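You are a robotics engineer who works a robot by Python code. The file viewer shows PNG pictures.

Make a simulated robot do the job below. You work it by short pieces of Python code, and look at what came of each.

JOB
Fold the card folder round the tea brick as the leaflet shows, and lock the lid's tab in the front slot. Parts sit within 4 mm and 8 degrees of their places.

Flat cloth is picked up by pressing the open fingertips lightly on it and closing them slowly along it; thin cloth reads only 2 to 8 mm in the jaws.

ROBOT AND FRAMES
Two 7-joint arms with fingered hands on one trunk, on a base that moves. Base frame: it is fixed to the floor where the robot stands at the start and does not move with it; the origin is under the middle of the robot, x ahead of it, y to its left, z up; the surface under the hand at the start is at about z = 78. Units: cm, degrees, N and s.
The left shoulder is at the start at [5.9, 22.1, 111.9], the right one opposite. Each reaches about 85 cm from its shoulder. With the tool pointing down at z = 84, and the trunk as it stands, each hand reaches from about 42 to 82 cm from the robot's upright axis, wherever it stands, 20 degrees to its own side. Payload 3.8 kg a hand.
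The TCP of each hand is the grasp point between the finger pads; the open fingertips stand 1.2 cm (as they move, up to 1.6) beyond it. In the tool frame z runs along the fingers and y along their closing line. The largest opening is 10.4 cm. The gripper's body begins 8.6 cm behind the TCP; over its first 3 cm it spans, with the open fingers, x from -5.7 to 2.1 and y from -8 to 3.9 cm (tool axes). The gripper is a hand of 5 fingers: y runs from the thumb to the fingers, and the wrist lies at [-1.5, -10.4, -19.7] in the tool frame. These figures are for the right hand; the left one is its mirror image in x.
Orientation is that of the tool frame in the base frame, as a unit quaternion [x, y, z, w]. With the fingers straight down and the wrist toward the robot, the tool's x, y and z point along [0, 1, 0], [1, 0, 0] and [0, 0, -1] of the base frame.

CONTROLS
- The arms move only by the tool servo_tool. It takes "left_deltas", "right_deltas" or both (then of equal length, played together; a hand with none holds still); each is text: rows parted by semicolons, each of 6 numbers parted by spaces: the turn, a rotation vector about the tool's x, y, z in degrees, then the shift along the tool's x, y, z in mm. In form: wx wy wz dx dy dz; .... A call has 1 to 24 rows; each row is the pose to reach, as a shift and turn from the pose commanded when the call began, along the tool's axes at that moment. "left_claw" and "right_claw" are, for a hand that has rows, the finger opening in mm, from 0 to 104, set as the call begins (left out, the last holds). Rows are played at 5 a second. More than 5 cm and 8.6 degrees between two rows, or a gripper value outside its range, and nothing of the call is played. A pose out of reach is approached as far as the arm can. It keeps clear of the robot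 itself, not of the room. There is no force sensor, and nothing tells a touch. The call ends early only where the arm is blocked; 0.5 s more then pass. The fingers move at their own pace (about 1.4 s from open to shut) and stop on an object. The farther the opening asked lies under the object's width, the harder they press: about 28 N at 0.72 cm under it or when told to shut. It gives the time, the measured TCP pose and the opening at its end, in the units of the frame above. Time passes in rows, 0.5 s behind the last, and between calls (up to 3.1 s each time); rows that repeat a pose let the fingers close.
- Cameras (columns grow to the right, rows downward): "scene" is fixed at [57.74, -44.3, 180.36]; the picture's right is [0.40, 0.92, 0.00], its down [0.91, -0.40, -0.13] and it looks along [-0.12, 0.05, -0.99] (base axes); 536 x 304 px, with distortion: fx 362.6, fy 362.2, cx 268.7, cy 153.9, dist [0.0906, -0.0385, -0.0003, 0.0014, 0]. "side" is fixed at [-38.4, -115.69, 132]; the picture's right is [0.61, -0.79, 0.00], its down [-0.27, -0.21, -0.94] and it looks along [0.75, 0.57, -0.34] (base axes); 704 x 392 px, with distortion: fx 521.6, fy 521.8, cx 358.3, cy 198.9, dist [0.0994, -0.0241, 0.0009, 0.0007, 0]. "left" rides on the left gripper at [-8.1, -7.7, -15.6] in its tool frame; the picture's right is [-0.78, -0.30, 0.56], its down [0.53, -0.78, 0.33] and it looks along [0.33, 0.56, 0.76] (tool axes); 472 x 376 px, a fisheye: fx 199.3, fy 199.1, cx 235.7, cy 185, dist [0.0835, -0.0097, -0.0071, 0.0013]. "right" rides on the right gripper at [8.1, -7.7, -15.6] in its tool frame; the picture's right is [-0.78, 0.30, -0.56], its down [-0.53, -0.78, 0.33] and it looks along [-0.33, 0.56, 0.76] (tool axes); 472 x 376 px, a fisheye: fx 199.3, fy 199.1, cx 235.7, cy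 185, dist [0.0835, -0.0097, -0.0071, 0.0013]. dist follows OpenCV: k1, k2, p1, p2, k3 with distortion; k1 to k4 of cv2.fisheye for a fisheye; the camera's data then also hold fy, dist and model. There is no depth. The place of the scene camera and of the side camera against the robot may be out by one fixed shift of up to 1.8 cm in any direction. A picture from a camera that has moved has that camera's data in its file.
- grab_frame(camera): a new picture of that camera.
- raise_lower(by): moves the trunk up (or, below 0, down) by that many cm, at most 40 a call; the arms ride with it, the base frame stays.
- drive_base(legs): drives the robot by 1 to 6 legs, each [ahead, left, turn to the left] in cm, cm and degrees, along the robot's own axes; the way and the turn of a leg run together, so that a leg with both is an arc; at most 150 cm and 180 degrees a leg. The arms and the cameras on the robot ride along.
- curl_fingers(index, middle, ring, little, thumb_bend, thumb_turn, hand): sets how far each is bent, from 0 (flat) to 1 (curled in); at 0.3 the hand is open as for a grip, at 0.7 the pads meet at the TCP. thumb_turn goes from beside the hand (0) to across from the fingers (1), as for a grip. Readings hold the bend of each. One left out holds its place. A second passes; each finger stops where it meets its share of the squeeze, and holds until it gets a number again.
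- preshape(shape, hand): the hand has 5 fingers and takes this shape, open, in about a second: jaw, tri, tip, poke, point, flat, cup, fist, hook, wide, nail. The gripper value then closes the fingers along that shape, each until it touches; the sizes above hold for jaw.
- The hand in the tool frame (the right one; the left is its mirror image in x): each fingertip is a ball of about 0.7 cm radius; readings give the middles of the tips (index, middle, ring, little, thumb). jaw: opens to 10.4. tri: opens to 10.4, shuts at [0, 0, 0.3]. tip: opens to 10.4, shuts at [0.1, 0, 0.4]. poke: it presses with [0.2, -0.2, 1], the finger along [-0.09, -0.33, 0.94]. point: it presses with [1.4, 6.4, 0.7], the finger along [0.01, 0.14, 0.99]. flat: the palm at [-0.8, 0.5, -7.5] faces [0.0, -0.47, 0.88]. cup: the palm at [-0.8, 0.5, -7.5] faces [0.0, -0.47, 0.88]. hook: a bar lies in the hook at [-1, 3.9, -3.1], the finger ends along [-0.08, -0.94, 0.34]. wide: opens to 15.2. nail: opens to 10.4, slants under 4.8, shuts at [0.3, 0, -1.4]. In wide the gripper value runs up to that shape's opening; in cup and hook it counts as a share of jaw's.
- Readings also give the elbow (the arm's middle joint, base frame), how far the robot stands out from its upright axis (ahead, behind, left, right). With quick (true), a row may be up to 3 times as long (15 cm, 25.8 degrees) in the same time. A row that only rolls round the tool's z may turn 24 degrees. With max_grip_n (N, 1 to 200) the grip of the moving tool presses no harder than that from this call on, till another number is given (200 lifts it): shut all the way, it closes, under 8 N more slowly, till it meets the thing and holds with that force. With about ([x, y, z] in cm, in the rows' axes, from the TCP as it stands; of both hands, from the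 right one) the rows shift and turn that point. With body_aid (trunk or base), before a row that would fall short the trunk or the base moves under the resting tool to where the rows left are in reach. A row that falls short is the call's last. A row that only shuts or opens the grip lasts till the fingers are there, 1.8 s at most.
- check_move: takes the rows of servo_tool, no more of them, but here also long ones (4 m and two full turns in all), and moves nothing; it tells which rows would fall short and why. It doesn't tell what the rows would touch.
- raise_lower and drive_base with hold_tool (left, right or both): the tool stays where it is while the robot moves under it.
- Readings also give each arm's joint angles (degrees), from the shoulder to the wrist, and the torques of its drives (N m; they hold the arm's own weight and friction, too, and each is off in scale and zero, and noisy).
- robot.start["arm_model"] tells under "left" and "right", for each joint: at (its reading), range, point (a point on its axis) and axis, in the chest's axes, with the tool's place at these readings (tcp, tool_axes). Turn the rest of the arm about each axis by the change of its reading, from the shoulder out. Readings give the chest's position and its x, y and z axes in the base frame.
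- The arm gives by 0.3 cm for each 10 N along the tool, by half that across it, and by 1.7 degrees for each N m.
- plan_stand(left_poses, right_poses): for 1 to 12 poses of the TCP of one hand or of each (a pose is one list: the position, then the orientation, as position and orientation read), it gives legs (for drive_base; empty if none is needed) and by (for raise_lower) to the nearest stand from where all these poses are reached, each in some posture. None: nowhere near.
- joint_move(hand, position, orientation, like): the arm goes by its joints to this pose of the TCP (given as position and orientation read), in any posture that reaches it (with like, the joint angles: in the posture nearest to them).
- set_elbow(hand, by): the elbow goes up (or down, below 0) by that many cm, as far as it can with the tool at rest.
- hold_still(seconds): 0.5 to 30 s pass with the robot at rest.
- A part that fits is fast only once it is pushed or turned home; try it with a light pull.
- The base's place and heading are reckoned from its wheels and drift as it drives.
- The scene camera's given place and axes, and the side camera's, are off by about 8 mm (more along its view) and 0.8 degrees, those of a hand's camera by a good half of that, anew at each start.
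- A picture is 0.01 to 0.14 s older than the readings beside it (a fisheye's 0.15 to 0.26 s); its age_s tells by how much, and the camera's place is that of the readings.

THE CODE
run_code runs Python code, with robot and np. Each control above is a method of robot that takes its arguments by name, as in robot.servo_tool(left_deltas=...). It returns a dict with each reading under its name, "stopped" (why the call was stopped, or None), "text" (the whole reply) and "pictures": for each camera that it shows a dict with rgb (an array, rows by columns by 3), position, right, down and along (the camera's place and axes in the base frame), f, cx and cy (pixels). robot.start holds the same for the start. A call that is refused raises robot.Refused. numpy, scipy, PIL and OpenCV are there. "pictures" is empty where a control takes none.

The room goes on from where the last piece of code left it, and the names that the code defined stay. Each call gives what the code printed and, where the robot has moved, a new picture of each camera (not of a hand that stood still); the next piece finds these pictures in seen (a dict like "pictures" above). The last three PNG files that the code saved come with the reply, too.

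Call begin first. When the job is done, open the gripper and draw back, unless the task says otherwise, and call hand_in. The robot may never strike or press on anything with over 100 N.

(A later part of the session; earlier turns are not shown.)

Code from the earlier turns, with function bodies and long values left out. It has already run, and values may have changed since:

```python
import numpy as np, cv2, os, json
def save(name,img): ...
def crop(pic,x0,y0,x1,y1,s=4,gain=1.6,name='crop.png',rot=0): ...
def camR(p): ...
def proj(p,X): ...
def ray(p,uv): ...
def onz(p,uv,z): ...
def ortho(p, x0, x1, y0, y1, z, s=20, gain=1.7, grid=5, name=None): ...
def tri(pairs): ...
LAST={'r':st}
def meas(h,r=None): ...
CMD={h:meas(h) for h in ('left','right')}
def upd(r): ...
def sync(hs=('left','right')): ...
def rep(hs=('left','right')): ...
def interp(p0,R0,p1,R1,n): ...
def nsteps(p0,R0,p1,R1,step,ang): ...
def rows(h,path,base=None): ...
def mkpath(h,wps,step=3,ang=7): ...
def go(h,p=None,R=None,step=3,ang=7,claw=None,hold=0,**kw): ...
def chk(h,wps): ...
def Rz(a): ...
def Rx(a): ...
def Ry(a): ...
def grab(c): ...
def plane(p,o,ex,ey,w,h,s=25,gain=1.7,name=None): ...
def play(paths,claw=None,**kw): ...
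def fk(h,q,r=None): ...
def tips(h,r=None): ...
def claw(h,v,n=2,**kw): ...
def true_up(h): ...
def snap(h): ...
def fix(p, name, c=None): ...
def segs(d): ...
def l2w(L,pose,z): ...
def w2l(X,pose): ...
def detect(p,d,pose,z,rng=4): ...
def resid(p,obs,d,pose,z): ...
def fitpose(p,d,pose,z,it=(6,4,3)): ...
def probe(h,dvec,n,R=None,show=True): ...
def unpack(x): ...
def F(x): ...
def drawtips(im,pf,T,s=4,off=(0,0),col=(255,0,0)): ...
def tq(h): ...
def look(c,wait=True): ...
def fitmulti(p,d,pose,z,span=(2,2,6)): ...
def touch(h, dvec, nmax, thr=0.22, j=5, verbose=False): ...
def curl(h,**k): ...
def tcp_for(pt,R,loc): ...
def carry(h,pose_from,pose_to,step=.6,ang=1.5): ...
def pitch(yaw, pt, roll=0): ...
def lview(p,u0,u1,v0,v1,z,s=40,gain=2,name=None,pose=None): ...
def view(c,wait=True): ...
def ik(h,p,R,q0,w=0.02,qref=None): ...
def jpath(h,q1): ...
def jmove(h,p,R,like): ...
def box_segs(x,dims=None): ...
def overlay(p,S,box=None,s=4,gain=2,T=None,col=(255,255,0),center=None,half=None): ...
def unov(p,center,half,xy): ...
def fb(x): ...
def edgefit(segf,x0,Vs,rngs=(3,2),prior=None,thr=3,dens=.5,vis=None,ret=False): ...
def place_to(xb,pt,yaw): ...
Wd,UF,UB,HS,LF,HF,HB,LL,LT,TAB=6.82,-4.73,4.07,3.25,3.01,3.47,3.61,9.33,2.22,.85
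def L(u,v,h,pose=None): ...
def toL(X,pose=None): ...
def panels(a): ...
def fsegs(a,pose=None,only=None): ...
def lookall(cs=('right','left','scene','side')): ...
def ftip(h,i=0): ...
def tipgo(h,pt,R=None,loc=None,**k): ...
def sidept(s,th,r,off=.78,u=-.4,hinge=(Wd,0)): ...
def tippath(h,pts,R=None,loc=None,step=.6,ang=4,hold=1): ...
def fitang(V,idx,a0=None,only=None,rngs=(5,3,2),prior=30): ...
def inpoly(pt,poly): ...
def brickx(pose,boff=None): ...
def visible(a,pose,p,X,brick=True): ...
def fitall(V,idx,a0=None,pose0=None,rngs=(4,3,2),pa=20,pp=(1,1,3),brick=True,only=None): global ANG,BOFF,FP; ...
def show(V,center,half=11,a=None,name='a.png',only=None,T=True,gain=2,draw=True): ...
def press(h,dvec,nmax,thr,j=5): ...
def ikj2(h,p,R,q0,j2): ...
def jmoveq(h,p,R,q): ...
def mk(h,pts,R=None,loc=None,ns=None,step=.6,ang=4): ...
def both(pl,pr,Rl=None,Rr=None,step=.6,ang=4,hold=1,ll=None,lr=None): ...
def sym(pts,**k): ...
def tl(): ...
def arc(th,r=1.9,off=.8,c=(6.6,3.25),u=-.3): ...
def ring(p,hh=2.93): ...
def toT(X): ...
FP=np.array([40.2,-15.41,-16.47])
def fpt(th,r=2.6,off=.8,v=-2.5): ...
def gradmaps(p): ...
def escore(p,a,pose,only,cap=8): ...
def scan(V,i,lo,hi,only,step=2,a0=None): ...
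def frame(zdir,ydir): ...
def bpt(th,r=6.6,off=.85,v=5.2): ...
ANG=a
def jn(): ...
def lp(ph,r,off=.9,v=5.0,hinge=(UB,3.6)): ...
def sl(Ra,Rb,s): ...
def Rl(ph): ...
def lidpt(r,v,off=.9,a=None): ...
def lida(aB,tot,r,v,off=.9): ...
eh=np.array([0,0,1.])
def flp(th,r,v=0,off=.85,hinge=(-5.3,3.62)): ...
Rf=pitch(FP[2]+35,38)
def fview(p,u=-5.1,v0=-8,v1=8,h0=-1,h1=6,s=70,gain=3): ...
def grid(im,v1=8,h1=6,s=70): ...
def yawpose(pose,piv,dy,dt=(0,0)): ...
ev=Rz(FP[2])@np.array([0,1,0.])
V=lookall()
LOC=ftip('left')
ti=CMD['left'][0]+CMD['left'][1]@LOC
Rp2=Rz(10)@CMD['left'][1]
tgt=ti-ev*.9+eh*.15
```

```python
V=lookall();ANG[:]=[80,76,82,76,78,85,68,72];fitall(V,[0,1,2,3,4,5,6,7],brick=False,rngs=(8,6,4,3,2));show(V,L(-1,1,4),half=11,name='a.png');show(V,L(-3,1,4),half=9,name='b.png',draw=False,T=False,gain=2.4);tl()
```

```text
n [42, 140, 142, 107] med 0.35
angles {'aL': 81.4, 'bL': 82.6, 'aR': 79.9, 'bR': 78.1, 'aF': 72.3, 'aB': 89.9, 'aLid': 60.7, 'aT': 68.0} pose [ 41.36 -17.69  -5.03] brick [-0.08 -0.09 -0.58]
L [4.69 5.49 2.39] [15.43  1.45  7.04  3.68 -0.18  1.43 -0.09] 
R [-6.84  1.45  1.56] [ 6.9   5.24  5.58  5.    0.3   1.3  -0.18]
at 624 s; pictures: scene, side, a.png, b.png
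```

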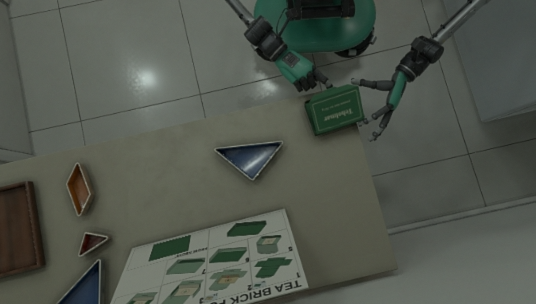

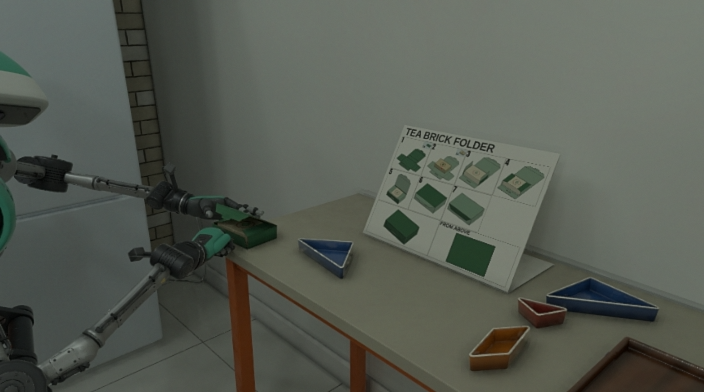

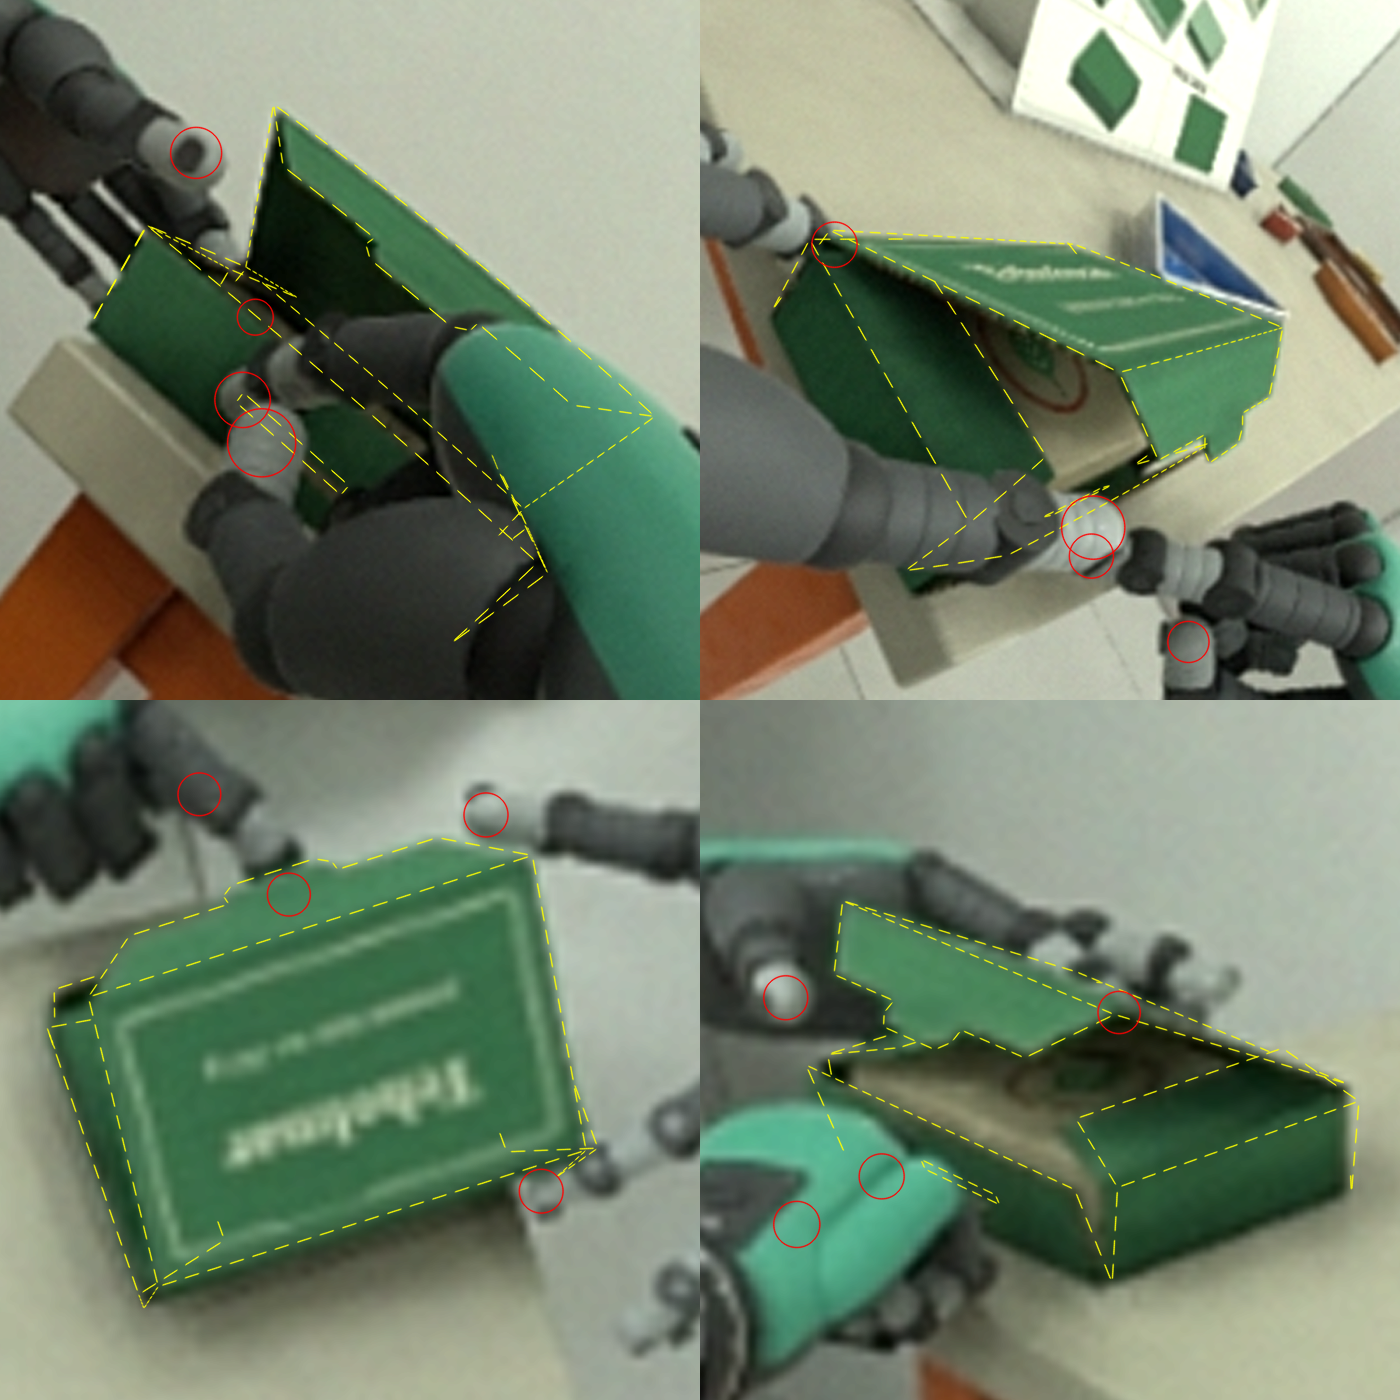

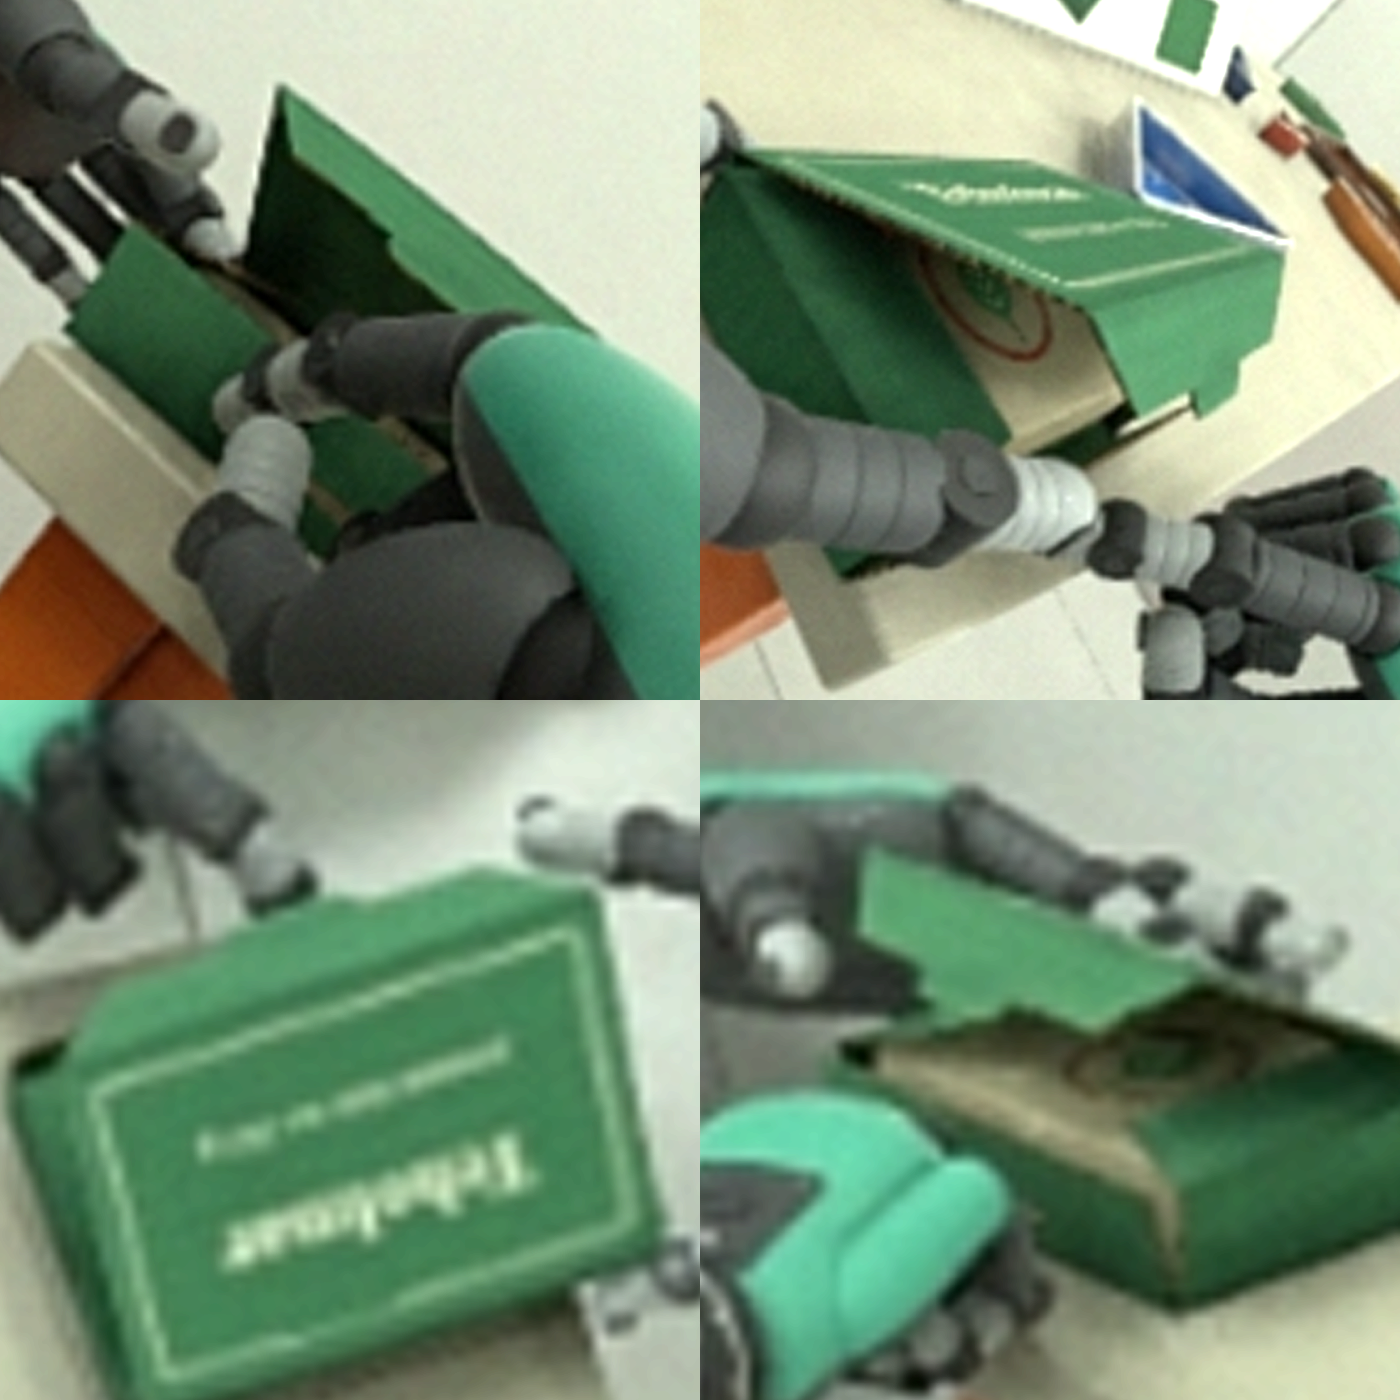

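```python
eu=Rz(FP[2])@np.array([1,0,0.]);ev=Rz(FP[2])@np.array([0,1,0.])
pl=CMD['left'][0].copy();RL_=CMD['left'][1].copy();pr=CMD['right'][0].copy()
play({'left':mkpath('left',[(pl+eu*.7,RL_),(pl+eu*1.6+ev*1.5,RL_),(pl+eu*1.6+ev*9+eh*3,RL_)],.8,6),'right':mkpath('right',[(pr-eu*3.5-ev*1,Rf),(pr-eu*4-ev*12+eh*4,Rf)],1.5,6)})
upd(robot.preshape(shape='poke',hand='left'));upd(robot.hold_still(seconds=1.5));jn()
V=lookall();fitall(V,[0,1,2,3,4,5,6,7],brick=False,rngs=(6,4,3,2));show(V,L(-1,1,4),half=11,name='a.png')
q0=LAST['r']['left_joint angles']
for yw in (0,-10,-20):
  for pt in (40,55,70):
    R=pitch(FP[2]+yw,pt);cam=L(-15.5,3,7);p=cam-R@np.array([-8.1,-7.7,-15.6]);q,e=ik('left',p,R,q0)
    d=R.T@(L(-6,0,4.5)-cam);print(yw,pt,toL(p),q.round(),round(e,2),(d/np.linalg.norm(d)).round(2))
```

```text
jl [ 108.   66. -109.  107.   54.    6.  104.] jr [ 12.  51.   7. 119.  95. -40. -40.]
n [79, 86, 163, 90] med 0.39
angles {'aL': 74.4, 'bL': 67.0, 'aR': 65.5, 'bR': 76.3, 'aF': 66.1, 'aB': 87.0, 'aLid': 62.0, 'aT': 85.8} pose [ 41.62 -17.14  -4.86] brick [-0.08 -0.09 -0.58]
0 40 [[ 0.43 11.1  -0.  ]] [ 115.   25. -119.  111.   12.  -94.  119.] 0.0 [-0.29  0.55  0.78]
0 55 [[ 1.7  11.1   4.36]] [ 113.   25. -119.  111.   -3. -102.  117.] 0.0 [-0.29  0.33  0.9 ]
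0 70 [[ 1.79 11.1   8.9 ]] [ 110.   25. -118.  109.  -19. -108.  113.] 0.0 [-0.29  0.09  0.95]
-10 40 [[ 1.59  8.21 -0.  ]] [ 112.   28. -116.  110.    5.  -83.  113.] 0.0 [-0.13  0.58  0.8 ]
-10 55 [[2.84 7.99 4.36]] [ 108.   28. -114.  109.  -12.  -89.  113.] 0.0 [-0.13  0.35  0.93]
-10 70 [[2.94 7.97 8.9 ]] [ 106.   28. -113.  108.  -28.  -94.  112.] 0.0 [-0.13  0.1   0.99]
-20 40 [[ 2.24  5.16 -0.  ]] [ 109.   30. -112.  107.   -0.  -71.  108.] 0.0 [0.04 0.59 0.81]
-20 55 [[3.43 4.73 4.36]] [ 105.   31. -110.  107.  -18.  -76.  111.] 0.0 [0.04 0.36 0.93]
-20 70 [[3.52 4.7  8.9 ]] [ 102.   30. -109.  105.  -34.  -81.  114.] 0.0 [0.04 0.1  0.99]
at 632 s; pictures: scene, right, left, side, a.png
```

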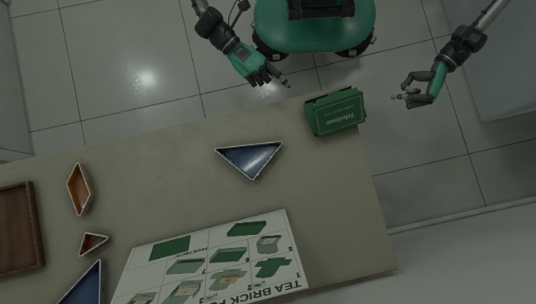

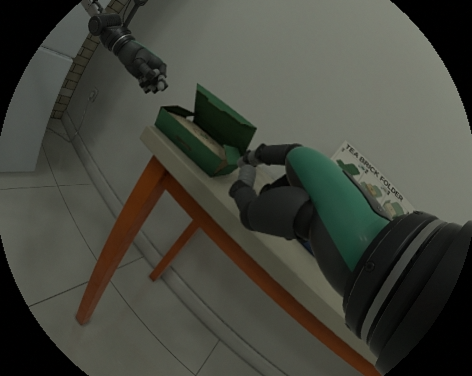

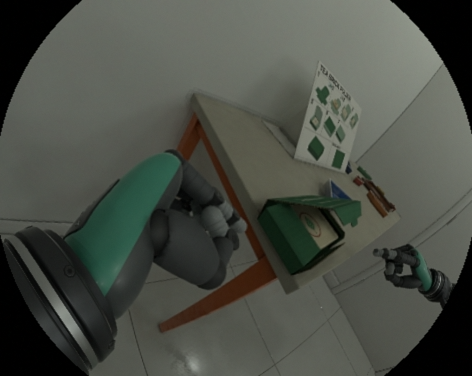

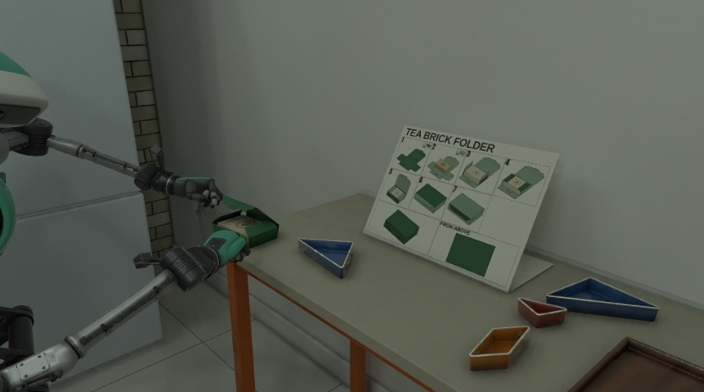

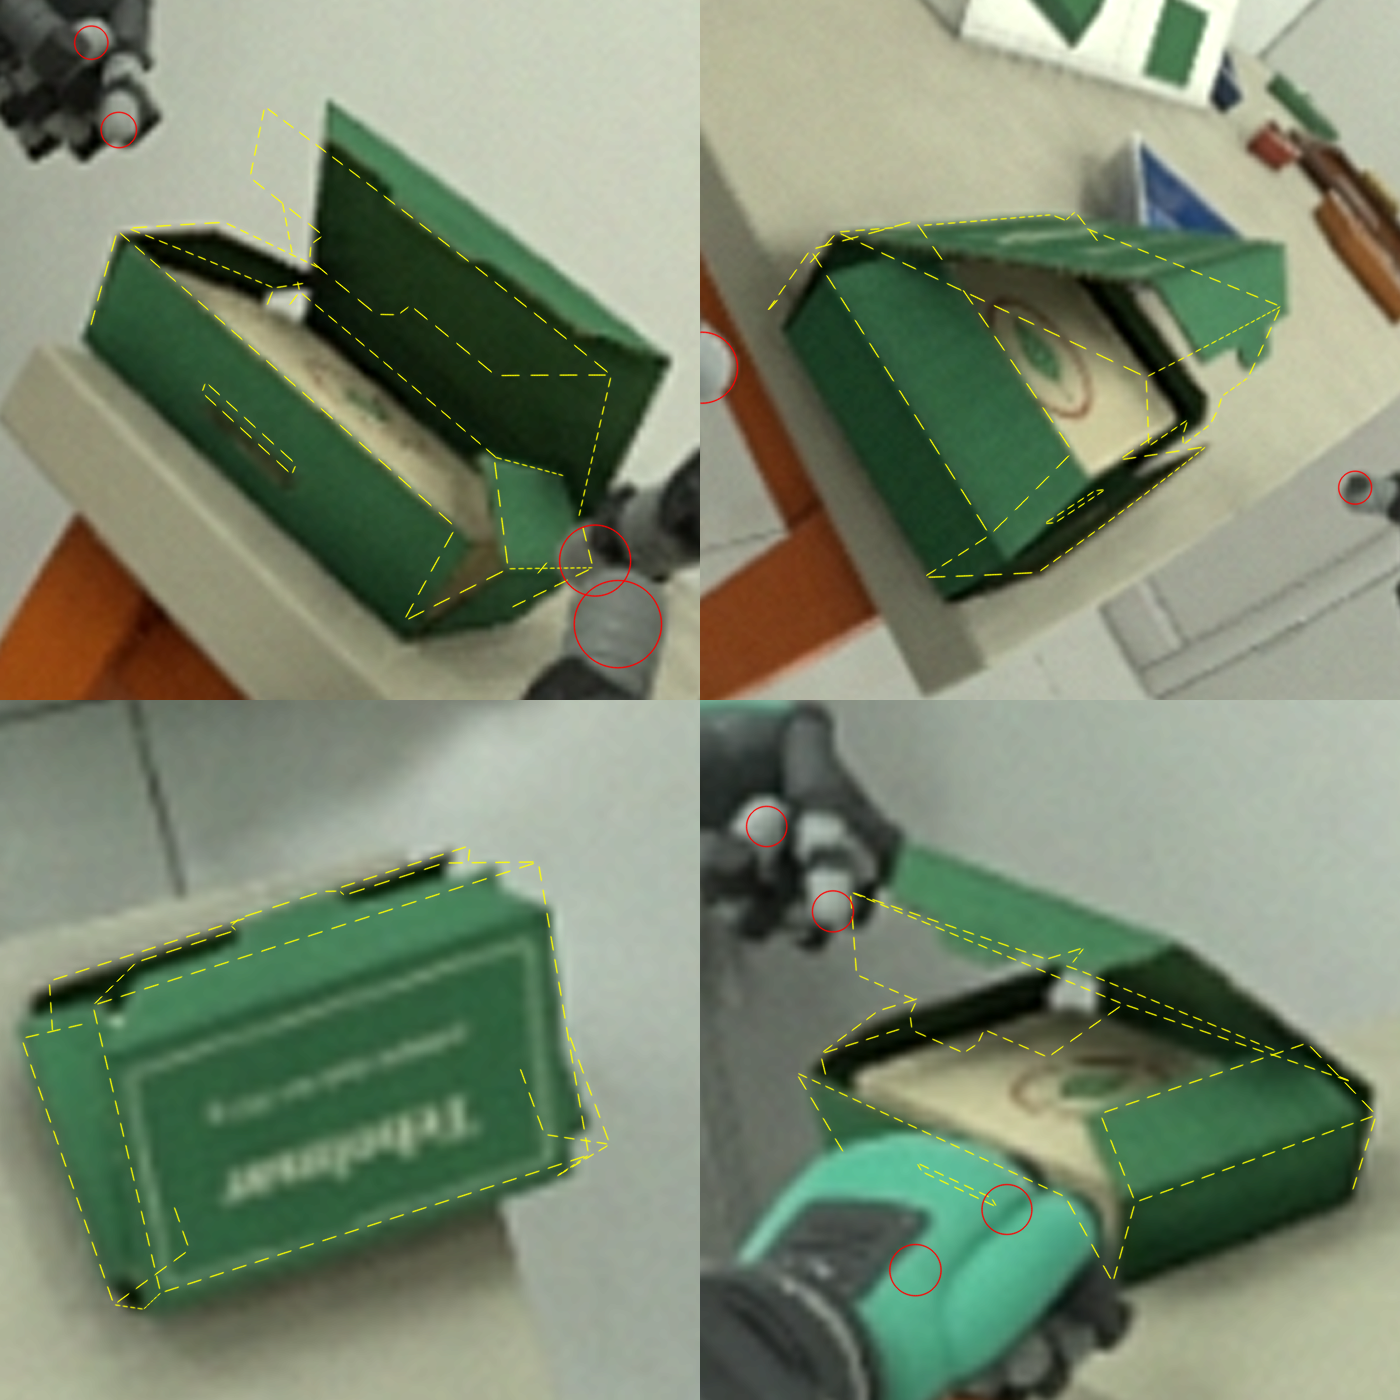

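```python
FP[:]=[41.2,-17.69,-5];ANG[:]=[70,72,76,70,76,70,67,68];fitall(V,[0,1,2,3,4,5,6,7],brick=False,rngs=(6,4,3,2))
R=pitch(FP[2]-3,60);cam=L(-15.5,4,9);p=cam-R@np.array([-8.1,-7.7,-15.6]);print(toL(p))
wp=[(L(2,17,9),sl(CMD['left'][1],R,.5)),(L(2,15,8),R),(p,R)]
print(chk('left',wp))
play({'left':mkpath('left',wp,2,7)});upd(robot.hold_still(seconds=.5));jn()
V=lookall();show(V,L(-1,1,4),half=11,name='a.png')
save('b.png',overlay(V['left'],[],center=L(-5.5,0,5),half=6,gain=2.2))
```

```text
n [152, 141, 132, 135] med 0.34
angles {'aL': 68.1, 'bL': 73.4, 'aR': 73.7, 'bR': 72.8, 'aF': 75.8, 'aB': 68.5, 'aLid': 68.4, 'aT': 68.5} pose [ 40.88 -17.61  -4.33] brick [-0.08 -0.09 -0.58]
[[ 2.26 11.18  7.87]]
every row is in reach
left fingertips at the last pose, as now bent (base frame): [[44.2, -7.1, 85.9], [39.8, -5.4, 88.1], [39.2, -3.7, 88.2], [38.6, -2.4, 88.4], [40.2, -7.0, 87.9]]
jl [ 76.  32. -79. 114. -35. -90.  85.] jr [ 12.  51.   7. 119.  95. -40. -40.]
at 636 s; pictures: scene, left, side, a.png, b.png
```

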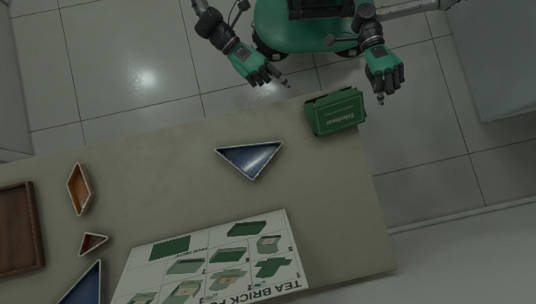

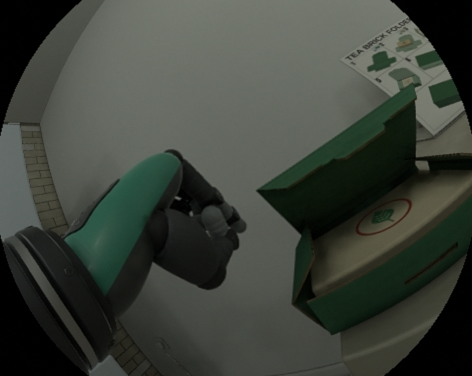

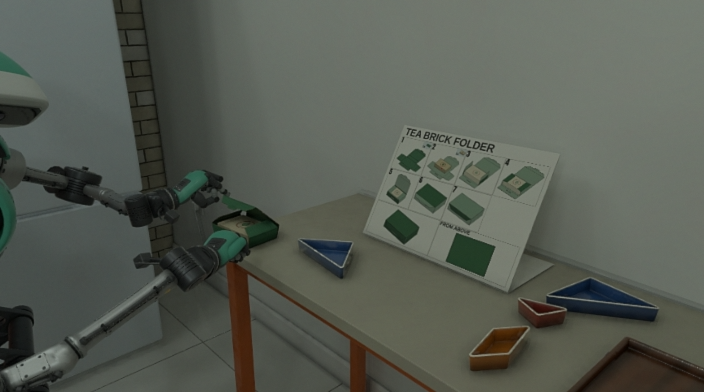

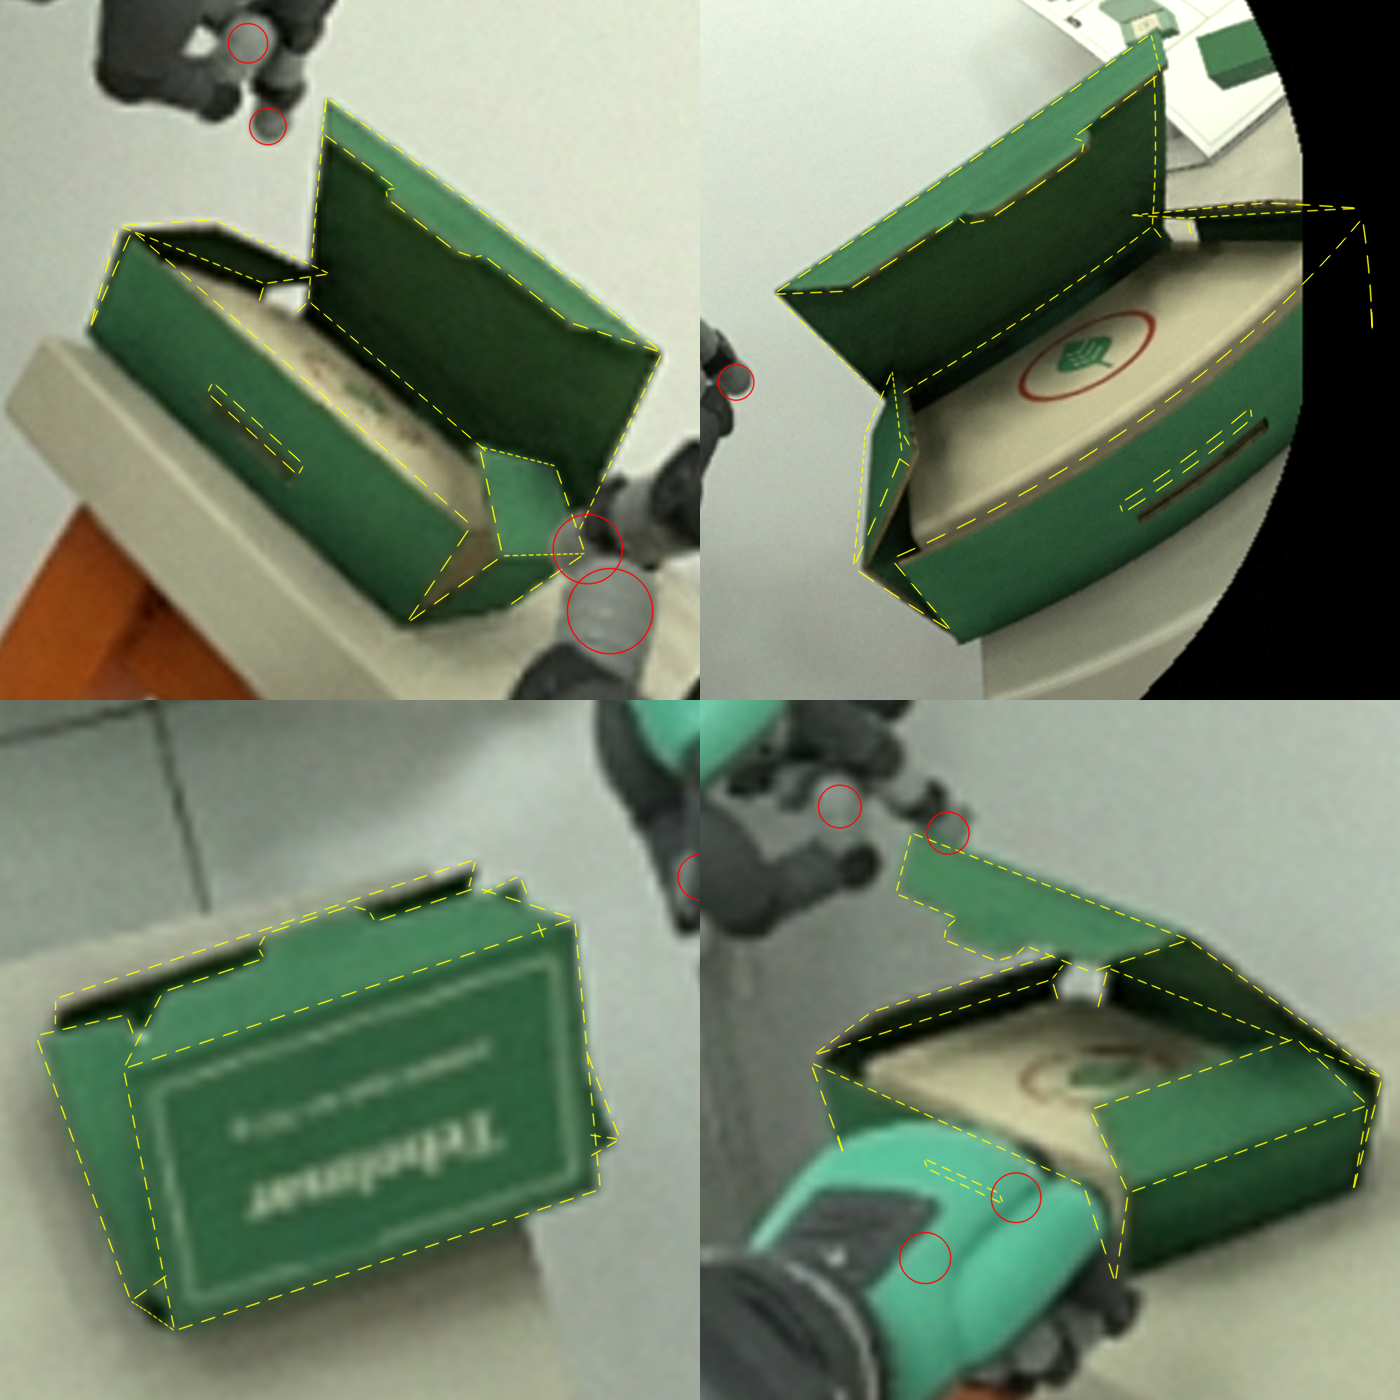

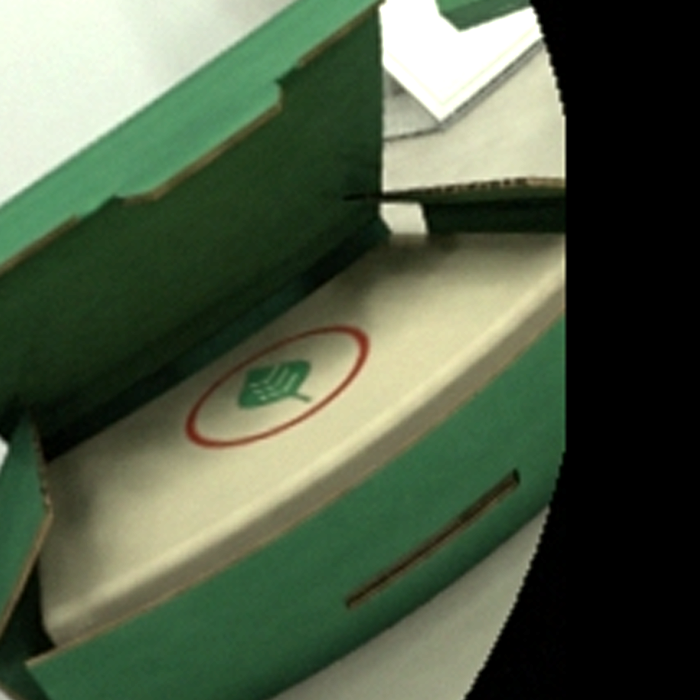

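```python
Vc1=V['left']
R=pitch(FP[2]-12,30);cam=L(-10.5,4.5,16.5);p=cam-R@np.array([-8.1,-7.7,-15.6]);print(toL(p))
R=pitch(FP[2]-3,30);p=cam-R@np.array([-8.1,-7.7,-15.6]);print(toL(p))
wp=[(p+ev*1+eh*2,sl(CMD['left'][1],R,.5)),(p,R)]
print(chk('left',wp))
play({'left':mkpath('left',wp,2,7)});upd(robot.hold_still(seconds=.5));jn()
V=lookall();Vc2=V['left']
save('b.png',overlay(V['left'],[],center=L(-4,0,9),half=6,gain=2.2))
P=panels(ANG)['T'];o=L(*P[0]);d=L(*P[2])-L(P[0][0],P[2][1],P[0][2]);d/=np.linalg.norm(d)
save('a.png',plane(V['left'],o+ev*.7-d*1,-ev,d,15,5,90,2.5))
```

```text
[[5.34 9.41 6.84]]
[[ 4.37 11.83  6.84]]
every row is in reach
left fingertips at the last pose, as now bent (base frame): [[46.2, -6.6, 84.8], [43.5, -5.1, 88.9], [43.1, -3.5, 89.5], [42.7, -2.2, 90.0], [43.7, -6.7, 88.5]]
jl [ 81.  30. -65. 110.   4. -91.  72.] jr [ 12.  51.   7. 119.  95. -40. -40.]
at 640 s; pictures: scene, left, side, b.png, a.png
```

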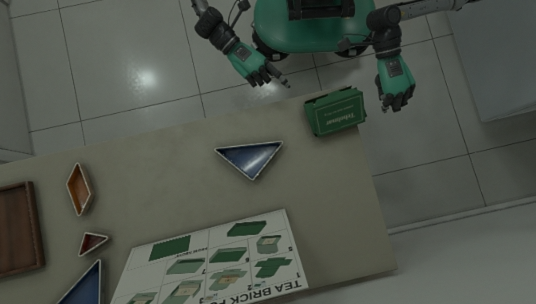

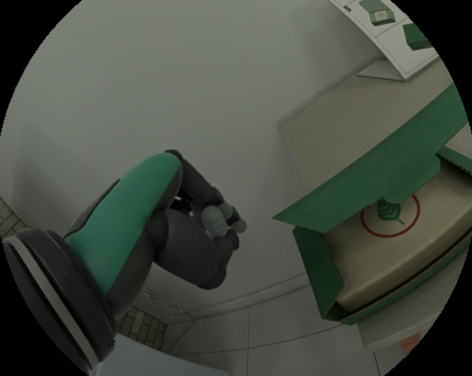

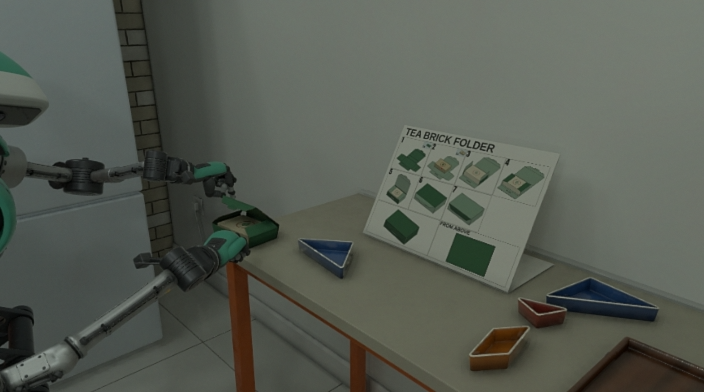

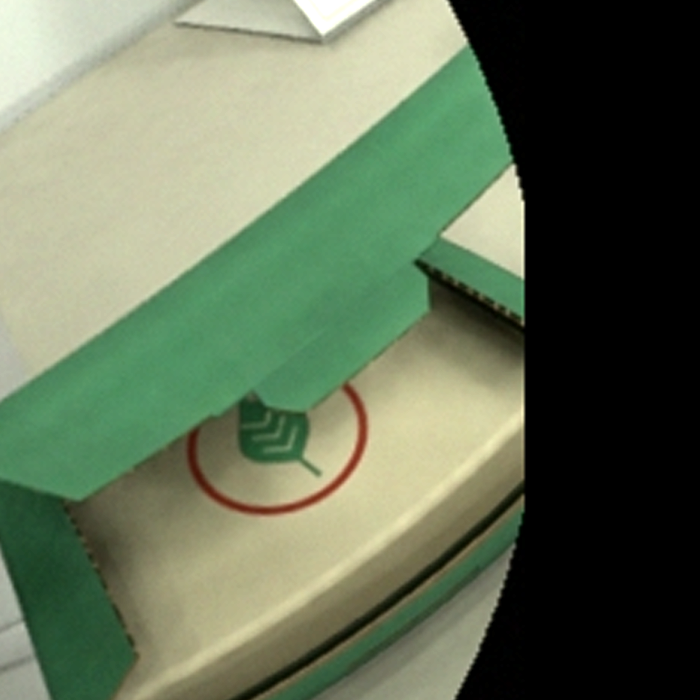

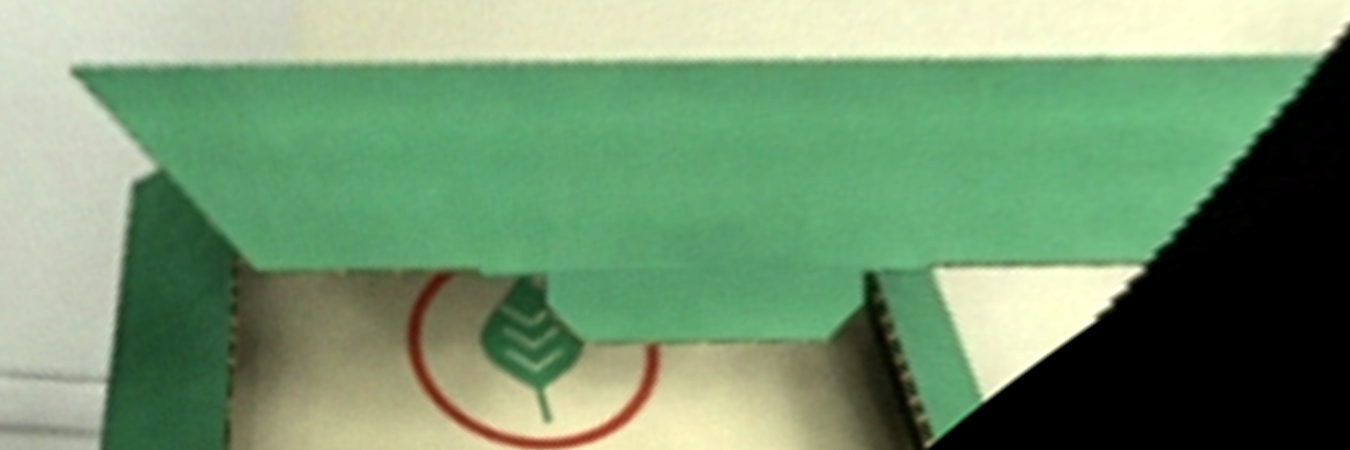

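```python
fitall(V,[0,1,2,3,4,5,6,7],brick=False,rngs=(3,2,2))
aF=np.radians(ANG[4]);dF=-np.cos(aF)*eu+np.sin(aF)*eh;nF=-np.sin(aF)*eu-np.cos(aF)*eh
ims=[plane(c,L(UF,7.5,0)+nF*.15+dF*4.2,-ev,-dF,15,5,80,2.5) for c in (Vc1,V['right'])]
save('a.png',np.vstack(ims))
P=panels(ANG)['T'];print(P.round(2))
go('left',CMD['left'][0]+ev*6+eh*2,step=2)
upd(robot.preshape(shape='tip',hand='left'));claw('left',32,10)
print(LAST['r']['left_opening'],np.round([ftip('left',i) for i in range(5)],2).tolist())
```

```text
n [153, 56, 144, 137] med 0.31
angles {'aL': 74.1, 'bL': 76.4, 'aR': 72.4, 'bR': 73.3, 'aF': 70.8, 'aB': 65.8, 'aLid': 70.7, 'aT': 68.7} pose [ 40.89 -17.56  -4.5 ] brick [-0.08 -0.09 -0.58]
[[-1.22  6.82  9.72]
 [-3.23  4.81  8.77]
 [-3.23  1.7   8.77]
 [-3.63  1.7   8.58]
 [-4.    1.3   8.41]
 [-4.   -1.3   8.41]
 [-3.63 -1.7   8.58]
 [-3.23 -1.7   8.77]
 [-3.23 -4.81  8.77]
 [-1.22 -6.82  9.72]]
3.42 [[0.0, 2.28, 0.43], [0.85, -0.41, -4.72], [2.58, -0.71, -5.48], [3.72, -0.78, -6.17], [-0.04, -2.35, 0.29]]
at 646 s; pictures: scene, left, side, a.png
```

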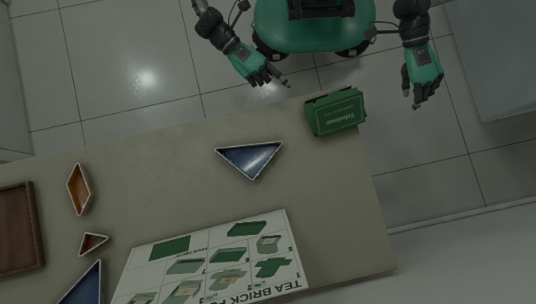

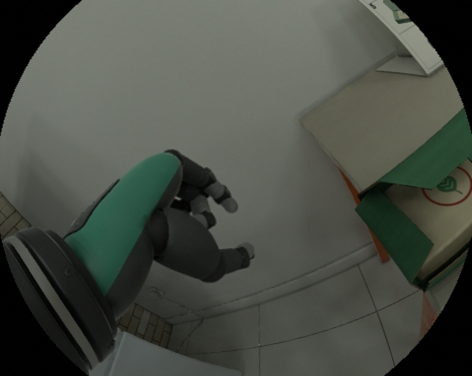

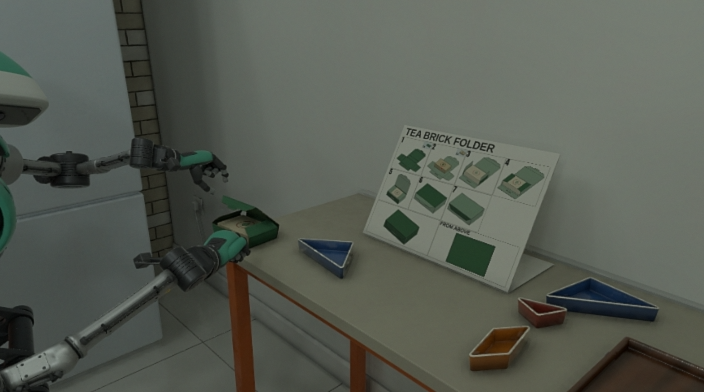

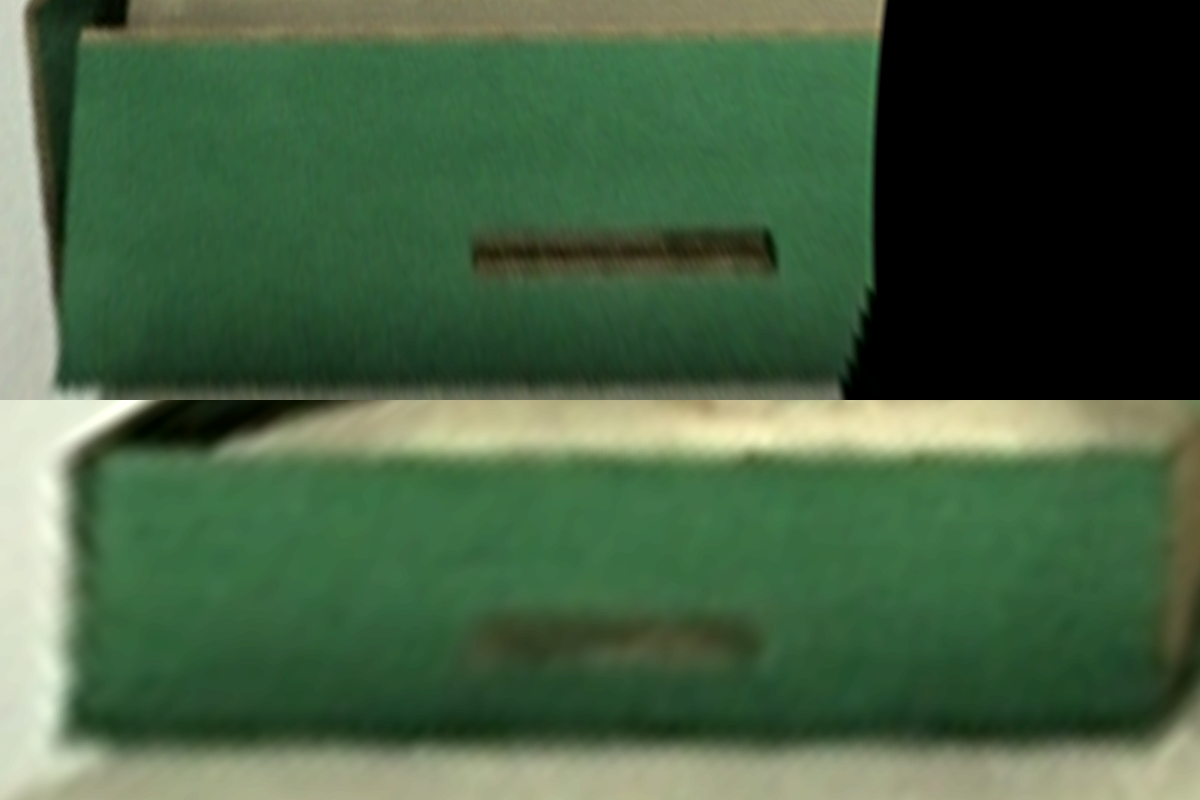

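```python
def flapframe(a=None):
    a=ANG if a is None else a;P=panels(a)['T'];t=np.radians(a[5]+a[6]+a[7])
    return P[0][[0,2]],np.array([np.cos(t),np.sin(t)]),np.array([np.sin(t),-np.cos(t)])
def fq(r,n,v,a=None):
    h0,d,nn=flapframe(a);q=h0+d*r+nn*n;return L(q[0],v,q[1])
h0,d,nn=flapframe();print(h0,d,nn)
q0=LAST['r']['left_joint angles']
Rt=frame([0.08,-.98,-.17],[nn[0],0,nn[1]])
pp=fq(1.35,.05,3.8)-Rt[:,2]*.35
print(ik('left',pp,Rt,q0))
wp=[(L(0,17,11),sl(CMD['left'][1],Rt,.5)),(pp-Rt[:,2]*8,Rt)]
print(chk('left',wp+[(pp,Rt)]))
play({'left':mkpath('left',wp,2,7)});jn()
go('left',pp-Rt[:,2]*4.2,Rt,step=1.5,hold=2);jn()
V=lookall();fitall(V,[0,1,2,3,4,5,6,7],brick=False,rngs=(3,2,2));show(V,L(-2,3,7),half=10,name='a.png')
```

```text
[-1.22  9.72] [-0.9  -0.43] [-0.43  0.9 ]
(array([ 70.7 ,  35.01, -60.53,  76.09,  -0.42,  57.23,  42.27]), np.float64(0.004267578216445894))
every row is in reach
left fingertips at the last pose, as now bent (base frame): [[37.6, -14.2, 89.4], [39.6, -8.8, 88.3], [41.2, -8.1, 88.8], [42.3, -7.5, 89.4], [39.7, -13.3, 85.2]]
jl [ 46.  24. -15.  85. -42.  70.  71.] jr [ 12.  51.   7. 119.  95. -40. -40.]
jl [ 49.  20. -18.  81. -44.  68.  69.] jr [ 12.  51.   7. 119.  95. -40. -40.]
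n [152, 112, 124, 145] med 0.31
angles {'aL': 69.9, 'bL': 73.7, 'aR': 74.0, 'bR': 72.8, 'aF': 72.0, 'aB': 68.5, 'aLid': 68.4, 'aT': 68.0} pose [ 40.92 -17.63  -4.25] brick [-0.08 -0.09 -0.58]
at 651 s; pictures: scene, left, side, a.png
```

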